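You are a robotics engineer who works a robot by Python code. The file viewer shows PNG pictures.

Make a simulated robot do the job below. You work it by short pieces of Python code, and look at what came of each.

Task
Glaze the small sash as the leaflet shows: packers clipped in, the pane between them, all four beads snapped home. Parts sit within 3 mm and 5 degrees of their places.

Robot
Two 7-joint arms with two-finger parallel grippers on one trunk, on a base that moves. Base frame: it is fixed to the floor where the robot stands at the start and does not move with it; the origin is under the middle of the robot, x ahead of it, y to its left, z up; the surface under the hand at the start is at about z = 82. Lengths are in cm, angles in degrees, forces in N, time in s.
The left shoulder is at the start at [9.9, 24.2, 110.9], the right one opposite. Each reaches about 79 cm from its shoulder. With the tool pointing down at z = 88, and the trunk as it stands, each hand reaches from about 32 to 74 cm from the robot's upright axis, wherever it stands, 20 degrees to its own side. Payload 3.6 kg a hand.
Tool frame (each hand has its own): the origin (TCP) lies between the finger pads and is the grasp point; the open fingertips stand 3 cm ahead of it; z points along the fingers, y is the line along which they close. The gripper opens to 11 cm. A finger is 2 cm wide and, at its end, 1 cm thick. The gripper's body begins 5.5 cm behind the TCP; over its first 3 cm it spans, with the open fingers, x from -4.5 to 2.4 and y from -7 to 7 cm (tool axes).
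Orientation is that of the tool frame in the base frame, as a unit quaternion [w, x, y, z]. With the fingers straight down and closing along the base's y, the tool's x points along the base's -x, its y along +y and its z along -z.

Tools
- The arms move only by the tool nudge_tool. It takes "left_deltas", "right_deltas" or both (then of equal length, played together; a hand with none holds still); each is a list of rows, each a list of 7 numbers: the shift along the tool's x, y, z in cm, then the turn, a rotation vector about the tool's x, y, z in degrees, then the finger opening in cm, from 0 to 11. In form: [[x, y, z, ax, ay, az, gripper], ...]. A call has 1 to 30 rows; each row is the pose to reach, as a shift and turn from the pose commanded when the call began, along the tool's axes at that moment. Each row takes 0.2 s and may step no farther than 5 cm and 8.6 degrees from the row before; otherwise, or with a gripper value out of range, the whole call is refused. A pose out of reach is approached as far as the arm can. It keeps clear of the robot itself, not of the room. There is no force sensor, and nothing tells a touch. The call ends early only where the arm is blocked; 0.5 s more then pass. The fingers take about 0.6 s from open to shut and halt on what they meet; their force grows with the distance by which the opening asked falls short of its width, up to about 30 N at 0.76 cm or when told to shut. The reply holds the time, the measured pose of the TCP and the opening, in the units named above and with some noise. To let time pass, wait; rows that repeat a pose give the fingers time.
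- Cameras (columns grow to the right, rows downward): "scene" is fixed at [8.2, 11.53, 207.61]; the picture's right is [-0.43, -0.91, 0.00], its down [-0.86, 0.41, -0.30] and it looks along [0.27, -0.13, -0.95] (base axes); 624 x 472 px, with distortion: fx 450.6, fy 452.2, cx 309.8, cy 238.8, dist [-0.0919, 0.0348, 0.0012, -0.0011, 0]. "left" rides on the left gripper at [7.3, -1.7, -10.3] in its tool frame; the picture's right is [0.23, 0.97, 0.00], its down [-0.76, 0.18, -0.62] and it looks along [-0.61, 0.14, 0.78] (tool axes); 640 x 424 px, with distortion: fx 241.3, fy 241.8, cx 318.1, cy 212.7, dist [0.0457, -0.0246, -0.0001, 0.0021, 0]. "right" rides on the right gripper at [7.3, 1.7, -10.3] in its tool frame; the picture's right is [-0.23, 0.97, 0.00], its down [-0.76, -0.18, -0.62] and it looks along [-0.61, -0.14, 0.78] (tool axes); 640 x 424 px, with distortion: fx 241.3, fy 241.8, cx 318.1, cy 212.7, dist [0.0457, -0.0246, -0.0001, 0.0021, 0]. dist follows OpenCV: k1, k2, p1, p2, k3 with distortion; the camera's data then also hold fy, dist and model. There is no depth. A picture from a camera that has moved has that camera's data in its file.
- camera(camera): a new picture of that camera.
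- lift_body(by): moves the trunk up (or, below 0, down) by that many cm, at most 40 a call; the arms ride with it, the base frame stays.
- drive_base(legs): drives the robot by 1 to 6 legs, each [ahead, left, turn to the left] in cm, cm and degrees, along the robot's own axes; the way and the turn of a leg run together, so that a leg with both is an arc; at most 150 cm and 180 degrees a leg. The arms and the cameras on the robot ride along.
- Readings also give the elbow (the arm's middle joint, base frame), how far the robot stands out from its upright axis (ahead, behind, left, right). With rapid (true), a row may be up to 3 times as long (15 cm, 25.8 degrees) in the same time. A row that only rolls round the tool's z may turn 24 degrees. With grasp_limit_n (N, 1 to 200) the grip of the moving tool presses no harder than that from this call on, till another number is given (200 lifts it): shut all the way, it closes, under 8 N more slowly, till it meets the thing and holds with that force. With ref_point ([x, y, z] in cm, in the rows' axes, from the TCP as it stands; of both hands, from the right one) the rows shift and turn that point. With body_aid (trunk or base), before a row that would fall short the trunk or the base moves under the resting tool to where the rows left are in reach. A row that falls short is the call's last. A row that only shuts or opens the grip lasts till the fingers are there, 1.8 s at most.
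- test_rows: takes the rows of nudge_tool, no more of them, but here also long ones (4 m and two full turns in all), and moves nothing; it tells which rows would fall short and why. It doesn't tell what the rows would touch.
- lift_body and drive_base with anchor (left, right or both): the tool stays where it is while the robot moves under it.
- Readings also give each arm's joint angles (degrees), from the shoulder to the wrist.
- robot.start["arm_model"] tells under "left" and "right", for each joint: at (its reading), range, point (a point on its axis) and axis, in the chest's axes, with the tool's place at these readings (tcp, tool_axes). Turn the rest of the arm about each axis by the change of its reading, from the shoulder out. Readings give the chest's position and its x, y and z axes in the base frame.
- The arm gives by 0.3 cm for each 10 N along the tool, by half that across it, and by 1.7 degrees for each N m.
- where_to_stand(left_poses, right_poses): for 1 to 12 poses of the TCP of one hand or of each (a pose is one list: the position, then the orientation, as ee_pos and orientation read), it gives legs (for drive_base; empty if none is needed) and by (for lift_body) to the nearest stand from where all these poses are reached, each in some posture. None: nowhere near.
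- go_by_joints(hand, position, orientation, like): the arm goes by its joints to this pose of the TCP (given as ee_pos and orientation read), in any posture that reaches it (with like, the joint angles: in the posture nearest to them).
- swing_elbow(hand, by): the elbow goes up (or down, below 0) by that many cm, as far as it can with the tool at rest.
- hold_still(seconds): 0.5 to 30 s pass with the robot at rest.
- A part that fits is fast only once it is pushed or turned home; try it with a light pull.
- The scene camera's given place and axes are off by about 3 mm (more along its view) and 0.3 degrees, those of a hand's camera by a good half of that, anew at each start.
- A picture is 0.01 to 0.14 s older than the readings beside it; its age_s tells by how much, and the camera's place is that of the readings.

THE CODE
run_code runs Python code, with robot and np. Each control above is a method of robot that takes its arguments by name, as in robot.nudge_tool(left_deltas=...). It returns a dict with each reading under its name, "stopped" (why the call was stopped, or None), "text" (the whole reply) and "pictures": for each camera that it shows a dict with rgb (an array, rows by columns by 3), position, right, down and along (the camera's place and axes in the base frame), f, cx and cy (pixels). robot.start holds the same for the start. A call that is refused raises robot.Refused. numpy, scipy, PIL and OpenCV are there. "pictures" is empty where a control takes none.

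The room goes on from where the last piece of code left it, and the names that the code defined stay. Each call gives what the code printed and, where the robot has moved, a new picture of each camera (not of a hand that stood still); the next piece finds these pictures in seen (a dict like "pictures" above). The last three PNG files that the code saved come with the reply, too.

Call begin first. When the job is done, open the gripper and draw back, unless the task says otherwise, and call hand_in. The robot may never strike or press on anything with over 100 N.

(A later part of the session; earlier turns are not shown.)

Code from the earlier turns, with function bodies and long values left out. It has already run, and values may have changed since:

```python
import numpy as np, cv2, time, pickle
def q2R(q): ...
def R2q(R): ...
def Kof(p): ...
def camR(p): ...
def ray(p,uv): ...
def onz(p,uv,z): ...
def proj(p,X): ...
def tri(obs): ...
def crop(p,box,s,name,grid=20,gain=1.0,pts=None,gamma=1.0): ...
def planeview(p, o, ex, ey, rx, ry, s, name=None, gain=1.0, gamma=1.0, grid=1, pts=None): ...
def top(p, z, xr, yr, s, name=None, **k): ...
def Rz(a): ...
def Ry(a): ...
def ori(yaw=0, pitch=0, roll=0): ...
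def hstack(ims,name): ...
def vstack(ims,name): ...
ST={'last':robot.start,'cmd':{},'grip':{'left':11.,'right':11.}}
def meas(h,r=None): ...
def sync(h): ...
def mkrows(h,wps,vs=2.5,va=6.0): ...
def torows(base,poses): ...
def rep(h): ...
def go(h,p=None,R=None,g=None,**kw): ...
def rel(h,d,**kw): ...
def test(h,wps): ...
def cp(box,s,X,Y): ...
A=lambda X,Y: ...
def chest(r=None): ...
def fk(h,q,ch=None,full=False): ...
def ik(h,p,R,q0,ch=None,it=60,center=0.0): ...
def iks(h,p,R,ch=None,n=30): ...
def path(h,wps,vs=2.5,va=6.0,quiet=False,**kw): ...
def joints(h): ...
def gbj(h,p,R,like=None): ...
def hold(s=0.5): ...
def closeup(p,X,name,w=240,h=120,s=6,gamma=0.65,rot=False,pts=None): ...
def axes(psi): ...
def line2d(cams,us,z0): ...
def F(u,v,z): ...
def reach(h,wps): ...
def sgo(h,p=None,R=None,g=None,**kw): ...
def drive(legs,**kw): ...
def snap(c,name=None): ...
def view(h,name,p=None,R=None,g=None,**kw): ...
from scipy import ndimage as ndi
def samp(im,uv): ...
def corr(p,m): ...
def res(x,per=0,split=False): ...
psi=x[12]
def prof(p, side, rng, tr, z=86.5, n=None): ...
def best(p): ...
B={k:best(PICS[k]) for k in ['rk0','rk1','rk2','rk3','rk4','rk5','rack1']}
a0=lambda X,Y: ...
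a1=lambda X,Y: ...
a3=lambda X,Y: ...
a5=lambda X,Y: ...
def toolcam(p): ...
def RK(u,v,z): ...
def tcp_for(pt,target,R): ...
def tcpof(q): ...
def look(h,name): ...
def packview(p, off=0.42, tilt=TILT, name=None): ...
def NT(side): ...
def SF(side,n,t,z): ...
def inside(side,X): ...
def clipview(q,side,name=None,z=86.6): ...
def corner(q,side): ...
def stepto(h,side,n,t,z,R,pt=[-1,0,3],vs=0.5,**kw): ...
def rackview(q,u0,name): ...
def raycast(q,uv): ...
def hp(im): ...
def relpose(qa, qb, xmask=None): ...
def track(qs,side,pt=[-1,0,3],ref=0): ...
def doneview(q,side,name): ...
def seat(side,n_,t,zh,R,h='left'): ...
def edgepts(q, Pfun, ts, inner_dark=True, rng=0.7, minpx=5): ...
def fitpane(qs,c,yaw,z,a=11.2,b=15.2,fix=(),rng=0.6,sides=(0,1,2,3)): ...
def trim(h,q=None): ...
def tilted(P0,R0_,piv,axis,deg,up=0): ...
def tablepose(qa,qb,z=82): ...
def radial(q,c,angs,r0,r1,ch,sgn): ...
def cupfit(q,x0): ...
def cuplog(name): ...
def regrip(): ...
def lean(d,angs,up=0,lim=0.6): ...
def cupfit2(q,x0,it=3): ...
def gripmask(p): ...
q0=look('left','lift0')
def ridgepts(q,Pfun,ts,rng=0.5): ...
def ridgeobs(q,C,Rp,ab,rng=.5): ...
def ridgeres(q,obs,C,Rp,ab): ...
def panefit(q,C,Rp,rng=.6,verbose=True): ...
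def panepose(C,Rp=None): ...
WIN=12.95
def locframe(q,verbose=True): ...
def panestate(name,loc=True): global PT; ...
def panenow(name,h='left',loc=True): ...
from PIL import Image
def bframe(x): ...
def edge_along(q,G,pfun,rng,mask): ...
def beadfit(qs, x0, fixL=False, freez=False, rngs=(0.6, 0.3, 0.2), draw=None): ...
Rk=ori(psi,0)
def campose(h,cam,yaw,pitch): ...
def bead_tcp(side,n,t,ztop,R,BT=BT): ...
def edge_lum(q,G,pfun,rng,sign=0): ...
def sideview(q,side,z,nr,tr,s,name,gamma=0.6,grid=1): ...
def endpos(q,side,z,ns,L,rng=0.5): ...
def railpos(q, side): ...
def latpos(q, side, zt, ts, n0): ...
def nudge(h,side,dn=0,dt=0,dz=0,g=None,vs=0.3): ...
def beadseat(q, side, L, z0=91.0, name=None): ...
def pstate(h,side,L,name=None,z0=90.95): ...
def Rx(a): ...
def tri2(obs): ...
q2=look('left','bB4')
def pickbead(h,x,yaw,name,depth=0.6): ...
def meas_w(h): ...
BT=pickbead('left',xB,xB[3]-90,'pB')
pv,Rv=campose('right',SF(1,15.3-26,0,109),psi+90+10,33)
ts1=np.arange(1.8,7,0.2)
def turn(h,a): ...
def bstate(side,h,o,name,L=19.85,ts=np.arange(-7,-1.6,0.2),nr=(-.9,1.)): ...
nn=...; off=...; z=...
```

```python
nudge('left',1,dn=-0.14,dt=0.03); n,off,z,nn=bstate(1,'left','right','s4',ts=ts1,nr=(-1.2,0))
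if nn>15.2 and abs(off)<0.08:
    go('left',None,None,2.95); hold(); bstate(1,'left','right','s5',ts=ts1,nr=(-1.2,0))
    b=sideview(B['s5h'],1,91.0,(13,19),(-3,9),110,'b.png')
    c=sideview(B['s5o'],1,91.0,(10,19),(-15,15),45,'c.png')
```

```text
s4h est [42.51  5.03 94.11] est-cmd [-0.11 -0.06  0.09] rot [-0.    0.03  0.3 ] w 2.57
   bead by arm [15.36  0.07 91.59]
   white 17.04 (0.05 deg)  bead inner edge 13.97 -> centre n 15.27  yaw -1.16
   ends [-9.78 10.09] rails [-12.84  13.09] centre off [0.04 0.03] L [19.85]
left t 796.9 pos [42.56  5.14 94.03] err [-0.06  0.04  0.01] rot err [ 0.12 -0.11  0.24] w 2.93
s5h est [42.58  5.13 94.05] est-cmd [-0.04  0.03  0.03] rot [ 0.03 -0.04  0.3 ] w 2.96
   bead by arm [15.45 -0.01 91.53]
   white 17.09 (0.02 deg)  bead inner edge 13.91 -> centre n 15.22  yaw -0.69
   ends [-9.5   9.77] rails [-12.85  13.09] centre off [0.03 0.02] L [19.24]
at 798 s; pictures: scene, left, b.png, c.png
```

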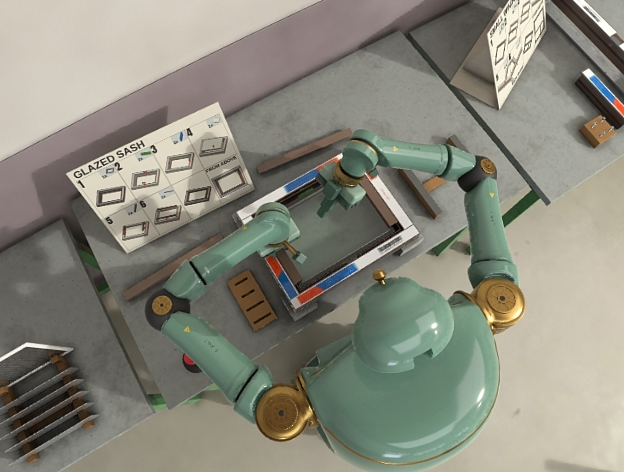

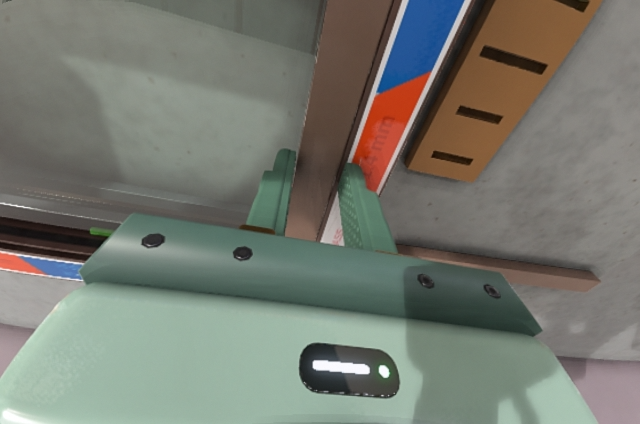

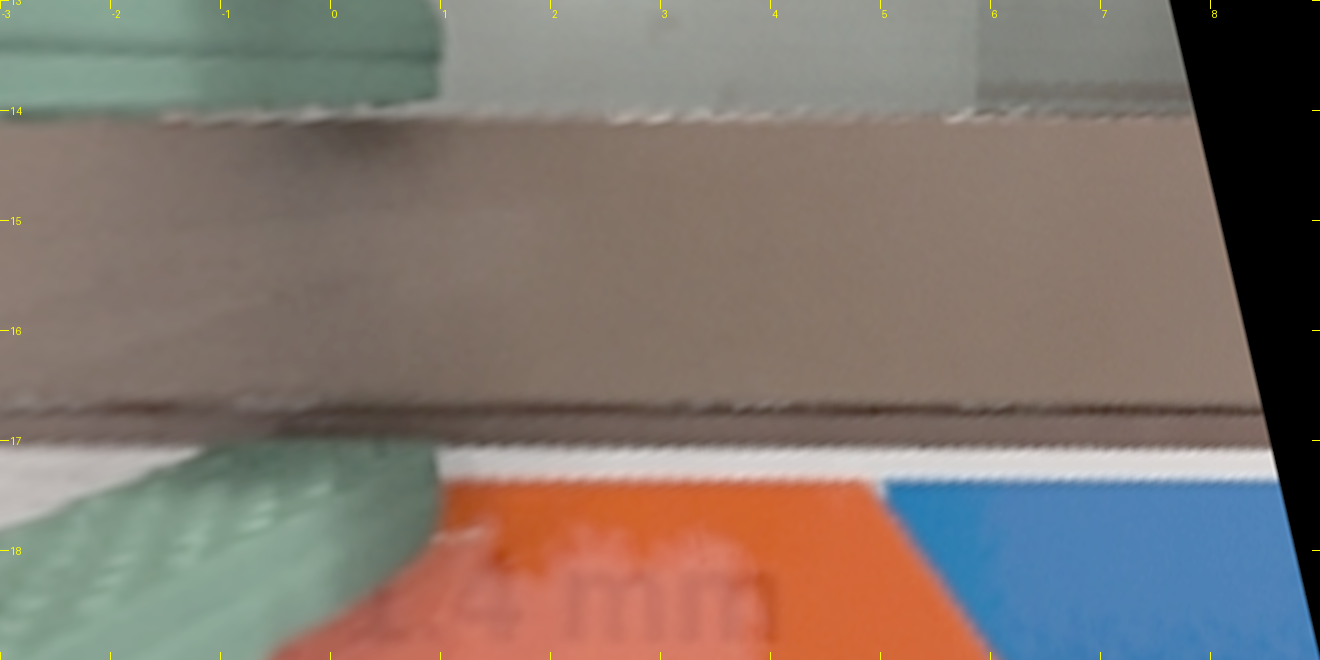

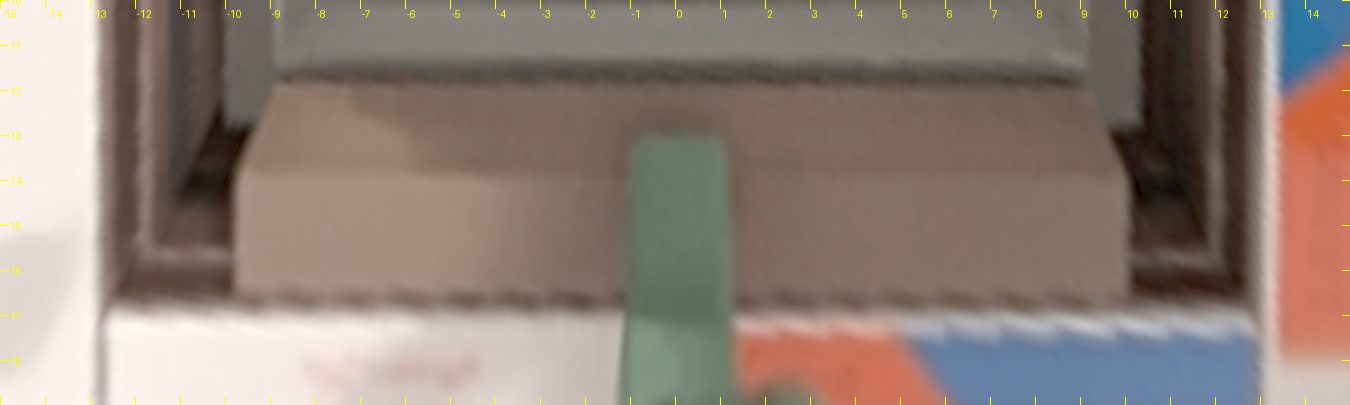

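```python
go('left',None,None,4.0,quiet=True); nudge('left',1,dz=3,vs=1.0)
sgo('right',F(-3,-20,103),ori(psi+90,10),0,quiet=True)
RL1=ori(psi-90,0)
sgo('left',SF(1,15.3,0,97.0),RL1,0,quiet=True)
for z in (91.8,91.4,91.2,91.05,90.9,90.75):
    go('left',SF(1,15.3,0,z+3),RL1,0,quiet=True,vs=0.5); q=pstate('left',1,19.75,'p%.2f'%z)
sideview(q,1,90.95,(12,18),(-13.5,13.5),50,'a.png')
```

```text
cmd [15.3 -0.  91.8] arm [15.23  0.13 91.91] vis [15.09  0.06 91.73] | ends [-9.85  9.9 ] off 0.03 L 19.75 inner [13.99 14.04]
cmd [15.3 -0.  91.4] arm [15.2   0.03 91.41] vis [15.13  0.03 91.31] | ends [-9.84 10.09] off 0.13 L 19.93 inner [13.97 14.05]
cmd [15.3 -0.  91.2] arm [15.25  0.08 91.23] vis [15.11 -0.04 91.16] | ends [-9.84 10.  ] off 0.07 L 19.84 inner [14.   14.04]
cmd [15.3  -0.   91.05] arm [15.2   0.02 90.92] vis [15.13 -0.02 90.95] | ends [-9.82  9.91] off 0.04 L 19.73 inner [13.97 14.05]
cmd [15.3 -0.  90.9] arm [15.25  0.01 90.95] vis [15.17 -0.06 90.99] | ends [-9.9   9.91] off 0.00 L 19.81 inner [13.96 14.03]
cmd [15.3  -0.   90.75] arm [15.25  0.01 90.95] vis [15.17 -0.07 90.98] | ends [-9.89  9.91] off 0.00 L 19.80 inner [13.96 14.02]
at 812 s; pictures: scene, right, left, a.png
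```

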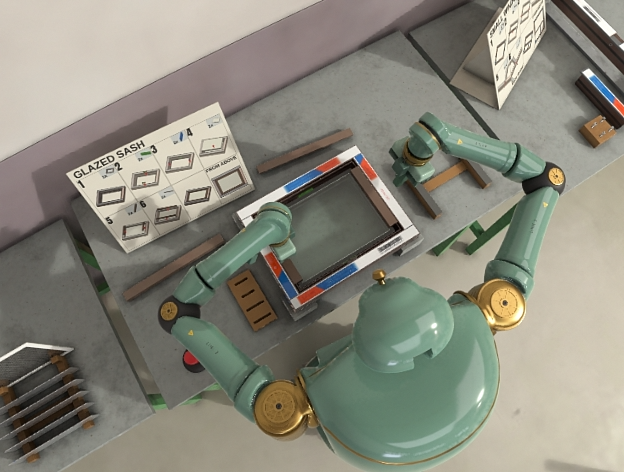

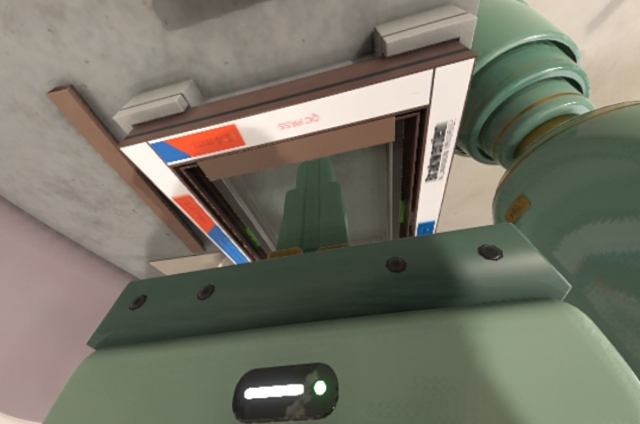

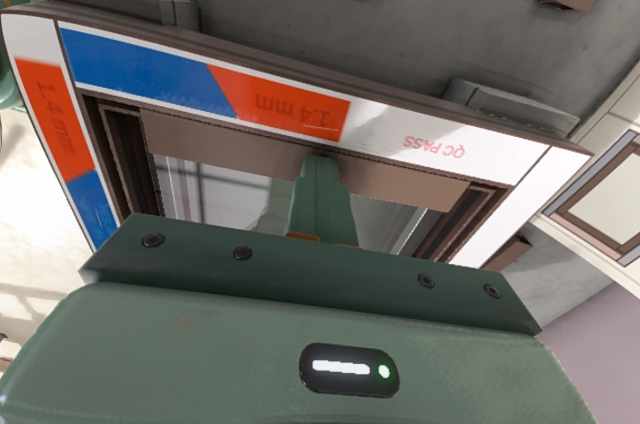

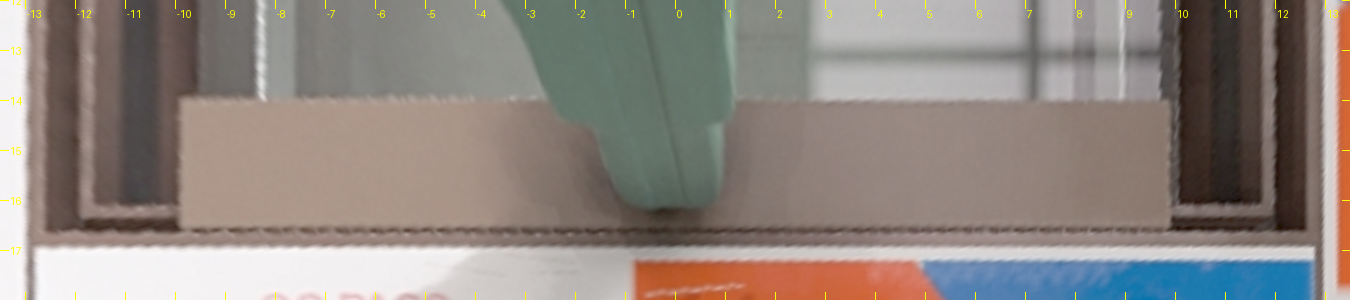

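```python
for z in (90.4,90.1):
    go('left',SF(1,15.3,0,z+3),RL1,0,quiet=True,vs=0.3); q=pstate('left',1,19.75)
go('left',SF(1,15.3,0,91.6+3),RL1,0,quiet=True,vs=0.5); pstate('left',1,19.75)
go('left',SF(1,13.45,0,91.5+3),RL1,0,quiet=True,vs=0.7); pstate('left',1,19.75)
for z in (91.05,90.85,90.75):
    go('left',SF(1,13.45,0,z+3),RL1,0,quiet=True,vs=0.5); q=pstate('left',1,19.75)
sideview(q,1,90.95,(12,18),(-13.5,13.5),50,'a.png')
go('left',SF(1,13.45,0,92+3),RL1,0,quiet=True,vs=0.5); pstate('left',1,19.75)
```

```text
cmd [15.3 -0.  90.4] arm [15.25  0.01 90.95] vis [15.17 -0.07 90.98] | ends [-9.9  9.9] off -0.00 L 19.79 inner [13.97 14.03]
cmd [15.3 -0.  90.1] arm [15.25  0.02 90.95] vis [15.17 -0.08 90.98] | ends [-9.91  9.89] off -0.01 L 19.80 inner [13.97 14.02]
cmd [15.3 -0.  91.6] arm [15.16  0.11 91.57] vis [15.11  0.07 91.58] | ends [-9.91  9.91] off 0.00 L 19.82 inner [13.97 14.04]
cmd [13.45  0.   91.5 ] arm [13.4   0.1  91.44] vis [13.3   0.   91.42] | ends [-9.9   9.92] off 0.01 L 19.82 inner [13.97 14.02]
cmd [13.45  0.   91.05] arm [13.5   0.15 91.03] vis [13.3  -0.02 90.98] | ends [-9.89  9.91] off 0.01 L 19.80 inner [13.96 14.02]
cmd [13.45  0.   90.85] arm [13.49  0.16 91.03] vis [13.29 -0.03 90.98] | ends [-9.89  9.91] off 0.01 L 19.80 inner [13.95 14.02]
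cmd [13.45  0.   90.75] arm [13.5   0.16 91.03] vis [13.29 -0.03 90.98] | ends [-9.89  9.91] off 0.01 L 19.80 inner [13.96 14.02]
cmd [13.45  0.   92.  ] arm [13.32 -0.01 92.  ] vis [13.25 -0.03 91.95] | ends [-9.9   9.91] off 0.01 L 19.81 inner [13.97 14.02]
at 822 s; pictures: scene, left, a.png
```

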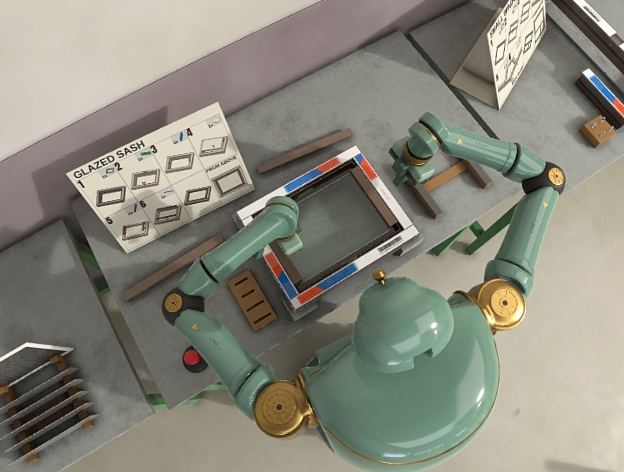

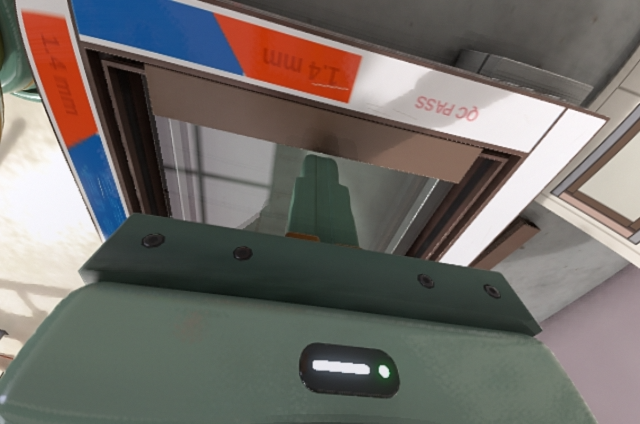

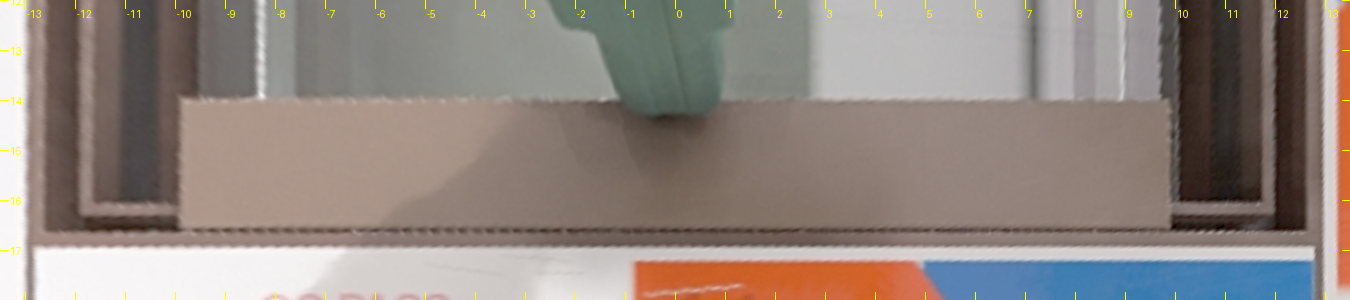

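```python
go('left',SF(1,12,0,100),RL1,0,quiet=True,vs=1.5)
pv,Rv=campose('left',SF(0,8.5,0,105),psi-10,-5); sgo('left',pv+[0,0,0],Rv,8,quiet=True); q0=locframe(look('left','g0'))
a=sideview(q0,0,88.9,(8,14),(-17,17),40,'a.png')
a2=sideview(q0,0,88.9,(9.5,13.5),(-4,4),160,'c.png')
pv,Rv=campose('left',F(-8,1,109),psi-90-10,-8); sgo('left',pv,Rv,8,quiet=True); q2=locframe(look('left','g2'))
b=sideview(q2,2,88.9,(9.5,13.5),(-4,4),160,'b.png')
```

```text
left hand would fall short: row 3 (row 3: the arm is stretched; short by 1.2 cm and 5.0 degrees; the last pose is in reach with the trunk moved by -5.0 cm; with body_aid the robot looks for a place from which the rows are in reach)
Traceback (most recent call last):
  File "code140", line 2, in <module>
    pv,Rv=campose('left',SF(0,8.5,0,105),psi-10,-5); sgo('left',pv+[0,0,0],Rv,8,quiet=True); q0=locframe(look('left','g0'))
                                                     ~~~^^^^^^^^^^^^^^^^^^^^^^^^^^^^^^^^^^^
  File "code18", line 10, in sgo
    if not reach(h,[(p,R,g)]): raise RuntimeError('not reachable')
                               ^^^^^^^^^^^^^^^^^^^^^^^^^^^^^^^^^^^
RuntimeError: not reachable
at 823 s; pictures: scene, left
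```

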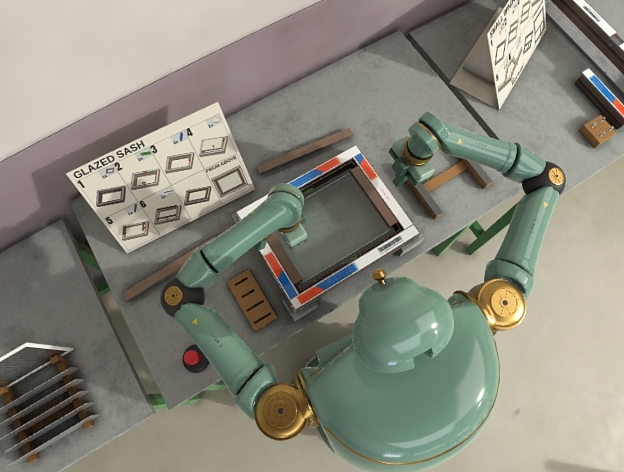

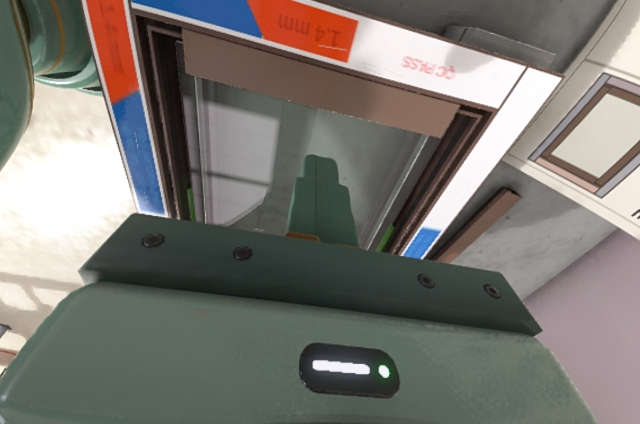

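```python
pv,Rv=campose('left',F(9,5,105),psi-90-5,0); sgo('left',pv,Rv,8,quiet=True); q0=locframe(look('left','g0'))
a2=sideview(q0,0,88.9,(9.5,13.5),(-4,4),160,'a.png')
pv,Rv=campose('left',F(-9.5,5,105),psi-90-5,0); sgo('left',pv,Rv,8,quiet=True); q2=locframe(look('left','g2'))
b=sideview(q2,2,88.9,(9.5,13.5),(-4,4),160,'b.png')
```

```text
g0 est [ 54.61 -11.38  94.45] est-cmd [-0.01  0.05 -0.02] rot [0.12 0.12 0.44] w 8.01
  loc [ 0.  0. -0. -0.  0. -0.] [(0, 14, 0.0)]
g2 est [ 36.07 -13.72  94.49] est-cmd [-0.16 -0.2   0.03] rot [ 0.09  0.09 -0.04] w 8.01
  loc [ 0.1  -0.01  0.02 -0.01  0.01 -0.  ] [(0, 29, 0.01), (2, 13, 0.01)]
at 828 s; pictures: scene, left, a.png, b.png
```

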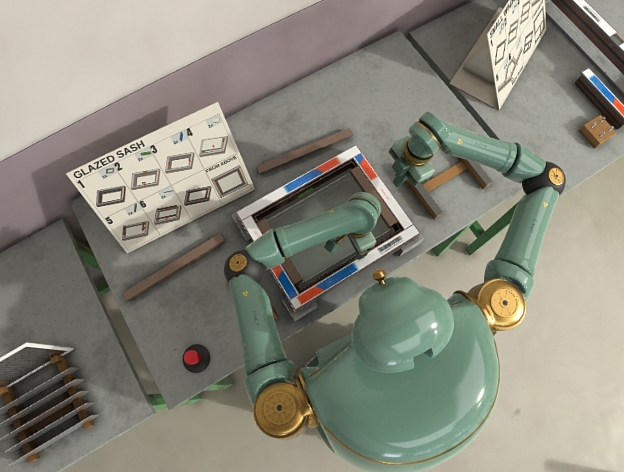

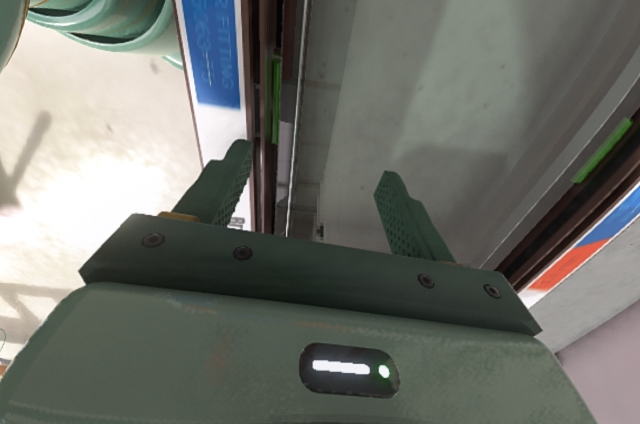

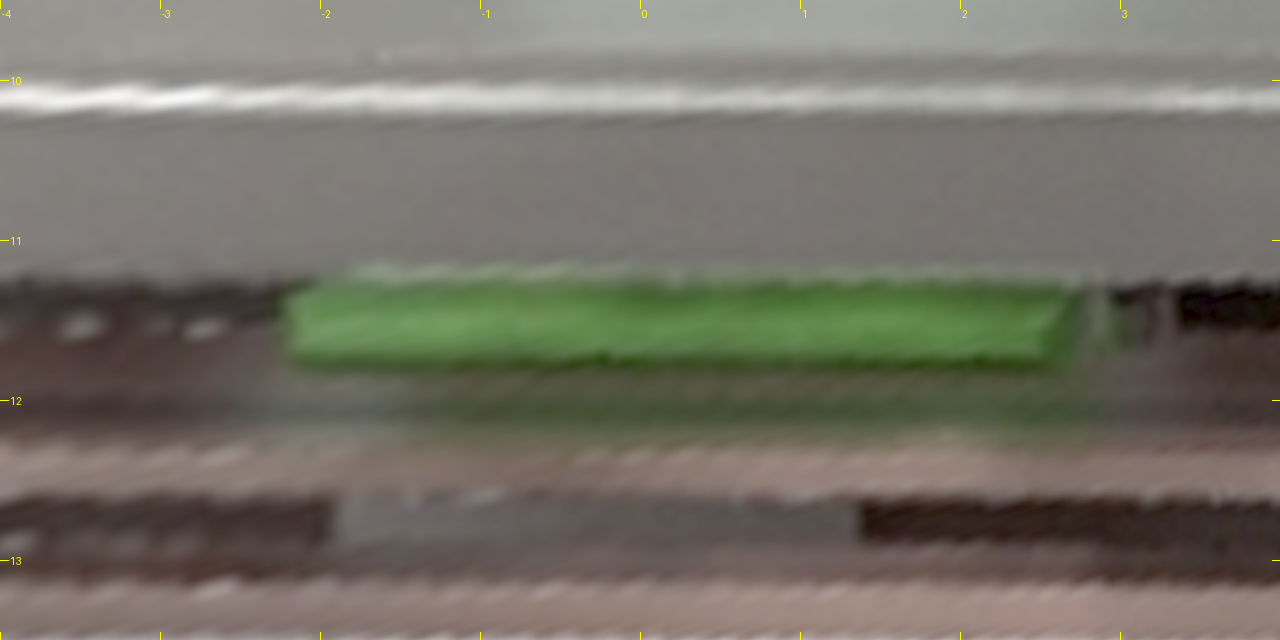

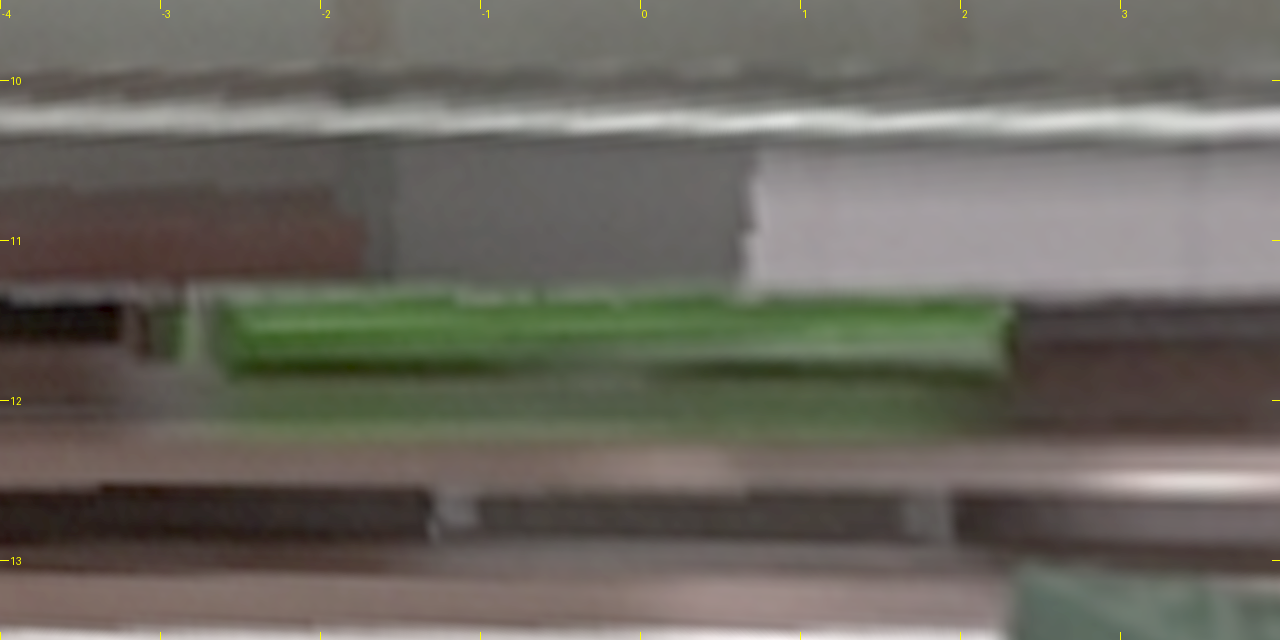

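```python
sgo('left',F(-3,16,99),ori(-40,0),10.5,quiet=True)
drive([[0,10,0]])
pv,Rv=campose('left',[48.5,33,103],-2,-5); print(pv)
sgo('left',pv,Rv,10.5,quiet=True); qa=look('left','bC1')
xC=beadfit([qa],[52.5,33.5,84,9,31.7],rngs=(1.2,0.6,0.3,0.2))
Image.fromarray(qa['rgb']).resize((1280,848),Image.LANCZOS).save('b.png')
```

```text
stopped None base [-2.82, 4.3, 0.1]
[54.85 34.46 91.87]
bC1 est [54.83 34.46 91.86] est-cmd [-0.02 -0.   -0.01] rot [-0.03  0.18 -0.03] w 10.5
bead [53.07 33.88 84.    8.47 31.71] [('m', -1.3, 61, -0.02), ('m', 1.3, 55, 0.02), ('t', -1.0, 12, 0.0), ('t', 1.0, 12, 0.0)]
at 835 s; pictures: scene, right, left, b.png
```

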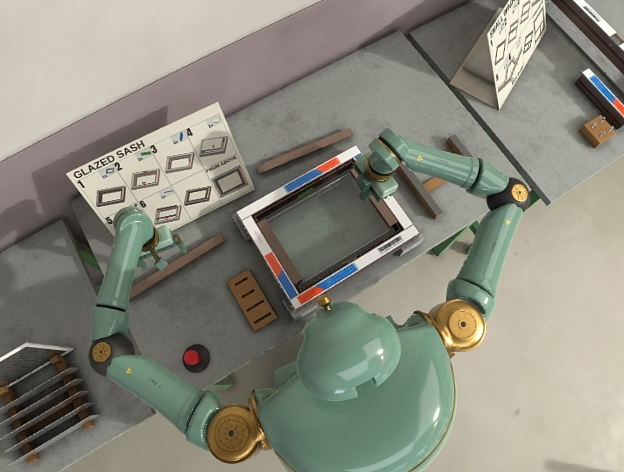

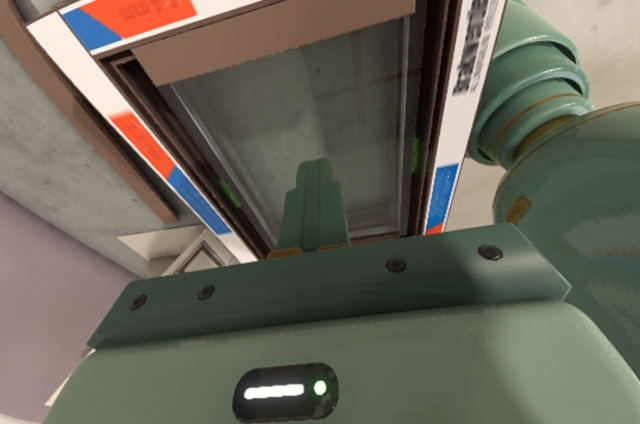

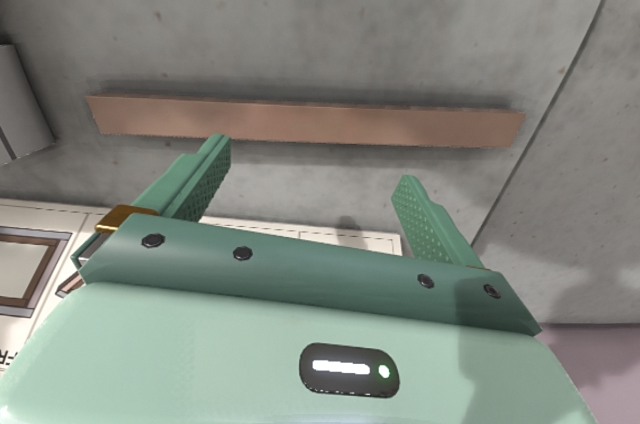

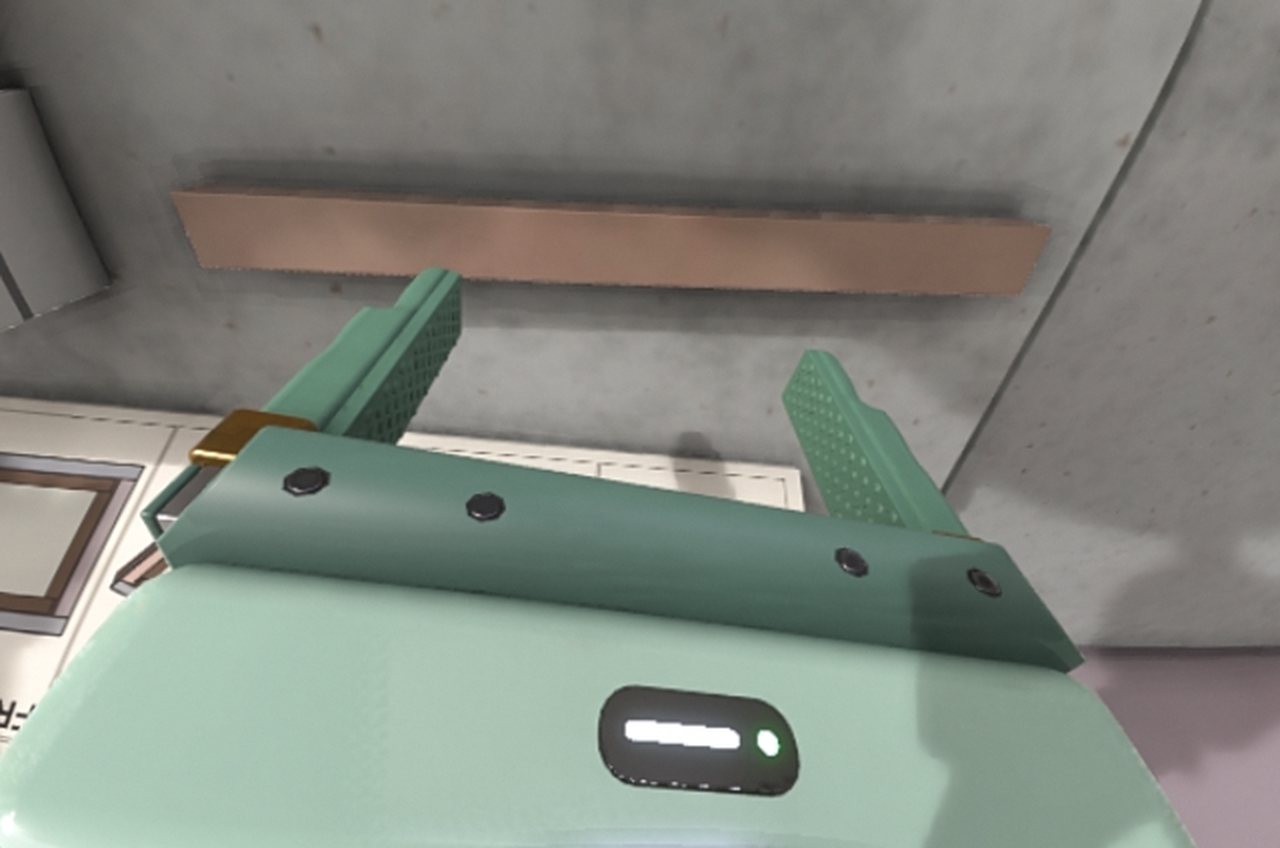

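```python
BT=pickbead('left',xC,xC[3]-90,'pC',depth=0.65)
```

```text
pCa est [53.09 33.9  87.77] est-cmd [ 0.02  0.02 -0.08] rot [-0.07  0.09 -0.04] w 4.97
bead [53.16 33.89 84.    8.75 31.71] [('m', -1.3, 13, -0.01), ('m', 1.3, 12, 0.01)]
pCb est [53.11 34.05 86.38] est-cmd [ 0.    0.17 -0.02] rot [-0.17  0.17 -0.09] w 4.19
pCc est [53.1  34.   86.33] est-cmd [-0.01  0.12 -0.07] rot [-0.17  0.2  -0.08] w 2.56
bead centre in tool [-0.11 -0.03  2.33] w 2.56
pCd est [53.08 34.   88.27] est-cmd [-0.02  0.12 -0.13] rot [-0.05  0.24 -0.09] w 2.56
at 844 s; pictures: scene, left, b.png
```

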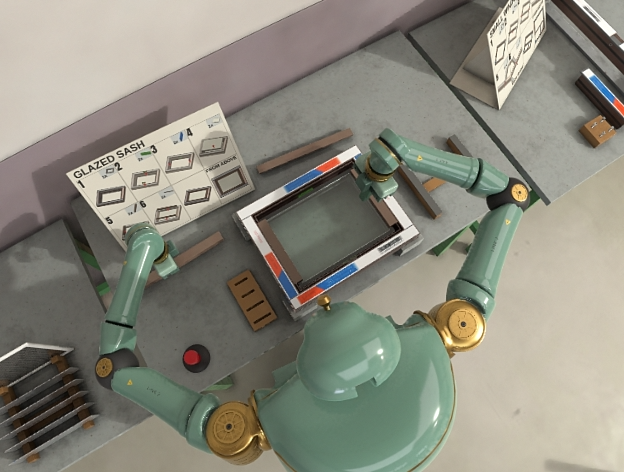

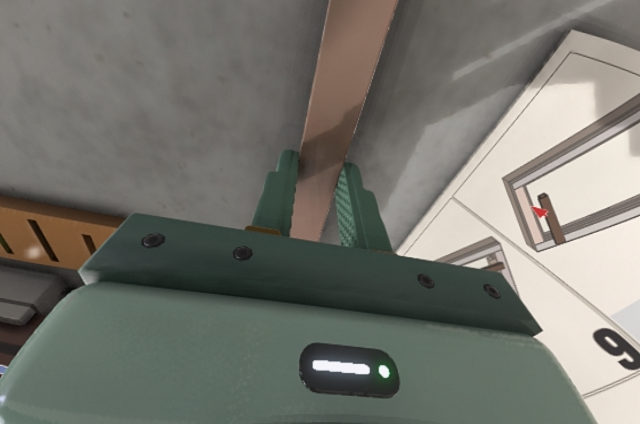

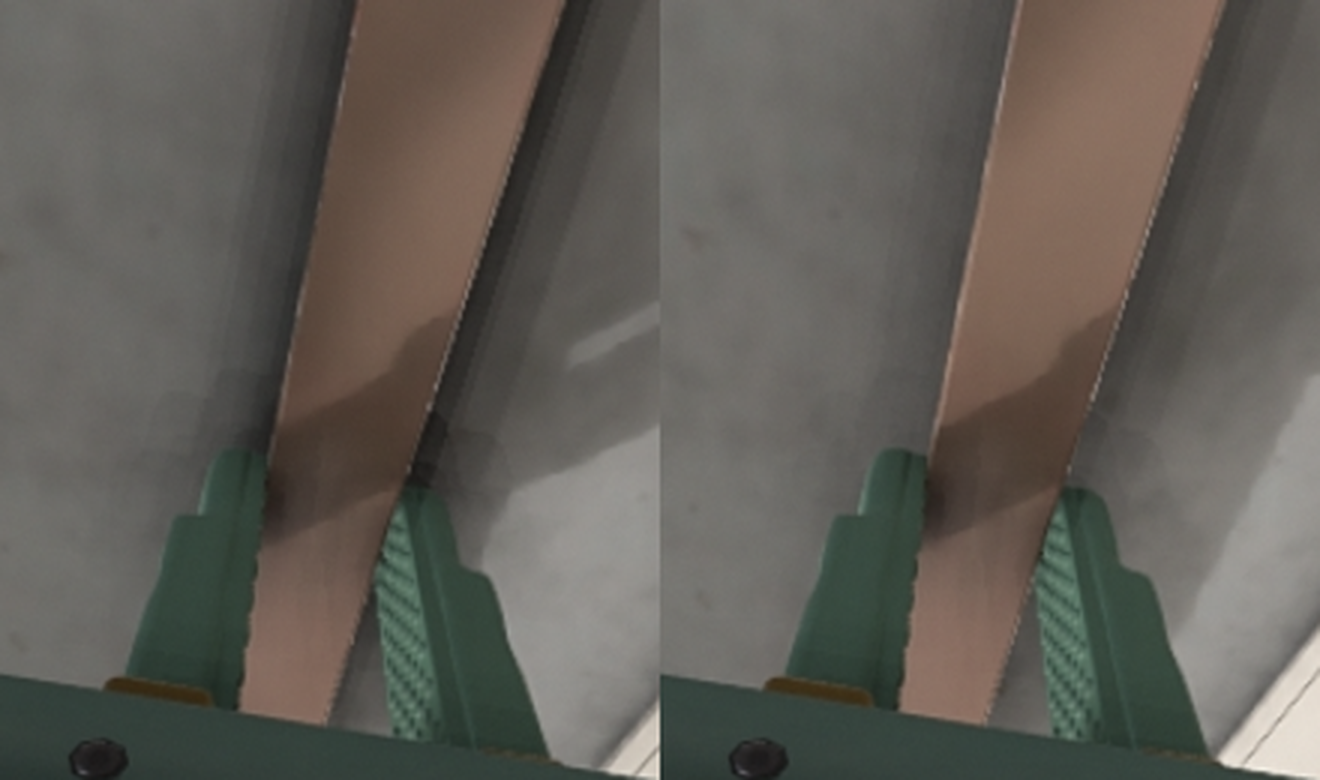

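```python
RC=ori(psi-90,0)
sgo('left',np.array([52,33,99.]),RC,0,vs=1.5,quiet=True)
drive([[0,-14,0]])
pv,Rv=campose('right',F(10.0,-28,111),psi+90,0); print(pv); sgo('right',pv,Rv,10.5,quiet=True)
RCt=ori(psi-90,-2.5)
print('end1 rel z',(RCt@np.array([-15.85,0,0]))[2], RCt@np.array([-1,0,0]))
wps=[(bead_tcp(0,10.9,6,96.5,RC,BT),RC,0),(bead_tcp(0,10.9,2.5,94.3,RCt,BT),RCt,0)]
if reach('left',wps+[(bead_tcp(0,11.3,0,91.5,RC,BT),RC,0)]): path('left',wps,vs=1.5)
pv,Rv=campose('right',F(10.0,-23.5,107.5),psi+90,0); sgo('right',pv,Rv,10.5,quiet=True,vs=1.5)
ql=look('left','l0a'); qr=look('right','r0a'); print(joints('left'),joints('right'))
Image.fromarray(np.vstack([ql['rgb'][:260],qr['rgb'][:260]])).resize((1280,1040),Image.LANCZOS).save('b.png')
```

```text
stopped None base [-2.95, -9.9, 0.0]
[ 58.37 -29.5  100.78]
end1 rel z -0.6913672897405756 [ 0.11 -0.99 -0.04]
left t 855.1 pos [55.01 -6.65 96.67] err [ 0.1  -0.15  0.04] rot err [-0.15  0.09  0.  ] w 2.56
l0a est [54.99 -6.68 96.71] est-cmd [ 0.08 -0.18  0.08] rot [-0.18 -0.02  0.  ] w 2.56
r0a est [ 57.91 -25.01  97.25] est-cmd [ 0.04  0.01 -0.02] rot [-0.09 -0.02  0.25] w 10.54
[  97.9    6.3  -82.8   63.4  124.1 -119.8   13.7] [ 102.6   23.   -90.4   68.4 -124.6  111.    92.6]
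at 857 s; pictures: scene, right, left, b.png
```

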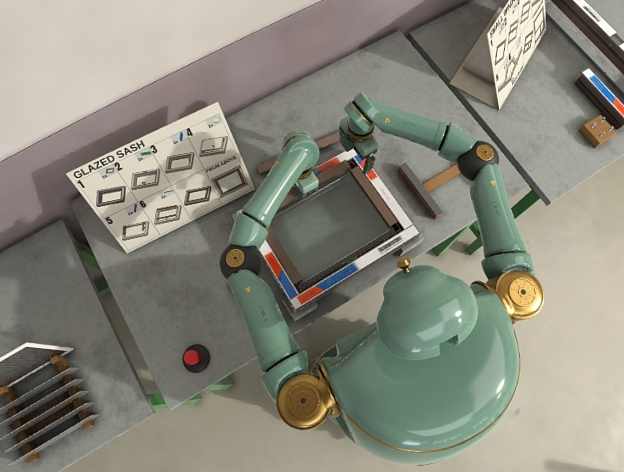

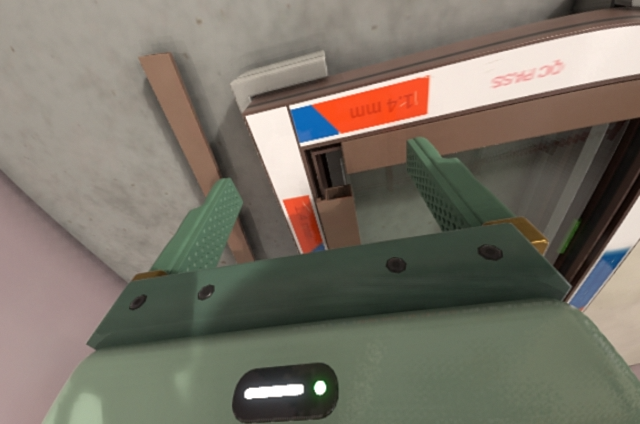

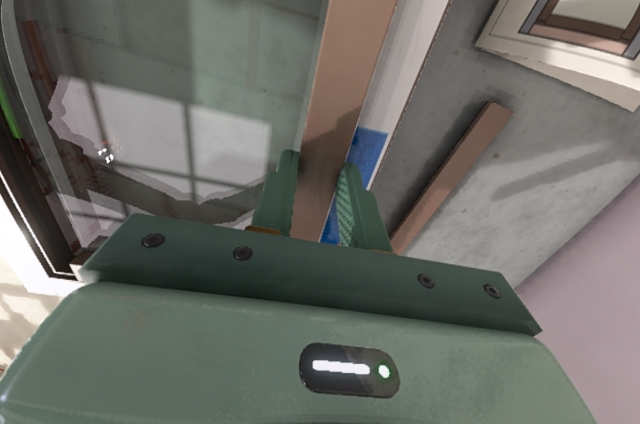

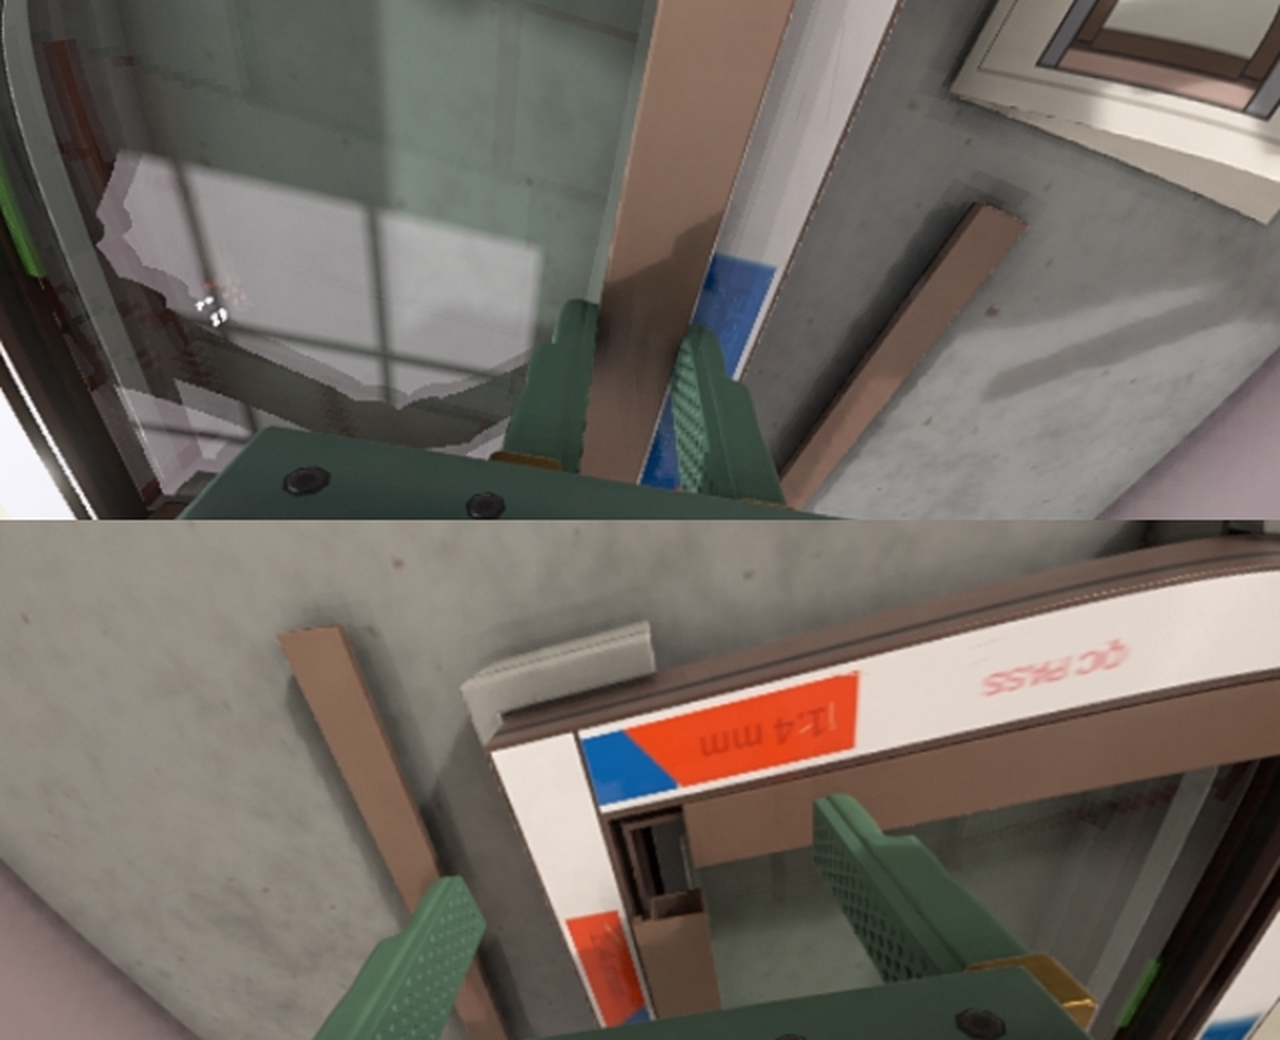

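```python
go('left',bead_tcp(0,10.85,2.7,92.75,RCt,BT),RCt,0,vs=0.5,quiet=True)
pv,Rv=campose('right',F(10.0,-24.5,103.5),psi+90,22); print(inside(0,pv)); sgo('right',pv,Rv,10.5,quiet=True,vs=1.2)
LL=31.72
def lstate(side,h,o,e1,name,pic=True):
    # e1: sign of t of the watched end
    ql=look(h,name+'h'); P,R=tcpof(ql); N,T=NT(side); c=P+R@BT; ax=R[:,0]*np.sign(R[:,0]@T)
    E1=inside(side,c+ax*e1*LL/2); E2=inside(side,c-ax*e1*LL/2); print('   by arm: centre',np.round(inside(side,c),2),'end1',np.round(E1,2),'end2',np.round(E2,2))
    qo=locframe(best(snap(o)),verbose=False); B[name+'o']=qo
    im=qo['rgb'].astype(float); G=ndi.spline_filter(im[...,0]); C=ndi.spline_filter((im[...,0]-im[...,1])/(im.sum(2)+30)*900)
    zf=lambda t: E1[2]+(E2[2]-E1[2])*(t-E1[1])/(E2[1]-E1[1])
    ts=E1[1]-e1*np.arange(2.5,7,0.2)
    a=[edge_lum(qo,C,lambda s:SF(side,E1[0]-1.305+s,t,zf(t)),0.35,1) for t in ts]; a=[v for v in a if v is not None]
    ni=E1[0]-1.305+np.median(a) if a else np.nan
    a=[edge_lum(qo,G,lambda s:SF(side,n,E1[1]+e1*s,E1[2]),0.4,-1) for n in np.linspace(E1[0]-1,E1[0]+.4,12)]; a=[v for v in a if v is not None]
    te=E1[1]+e1*np.median(a) if a else np.nan
    print('   watched end: inner edge n %.2f  end t %.2f'%(ni,te))
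    if pic:
        tr=(-18,-8) if e1<0 else (8,18)
        sideview(qo,side,E1[2],(8.5,14),tr,125,'a.png')
    return ni,te,E1,E2
lstate(0,'left','right',-1,'c0')
sideview(locframe(B['c0h']),0,92.85,(8.5,14),(0,11),115,'b.png')
```

```text
[ 11.74 -13.94  96.74]
c0h est [54.99 -6.45 95.22] est-cmd [ 0.15 -0.15  0.14] rot [-0.12 -0.09  0.03] w 2.56
   by arm: centre [10.99  2.53 92.89] end1 [ 10.99 -13.31  92.24] end2 [10.98 18.38 93.55]
   watched end: inner edge n 9.73  end t -13.65
  loc [ 0.01  0.   -0.   -0.    0.    0.  ] [(0, 9, -0.0)]
at 860 s; pictures: scene, right, left, a.png, b.png
```

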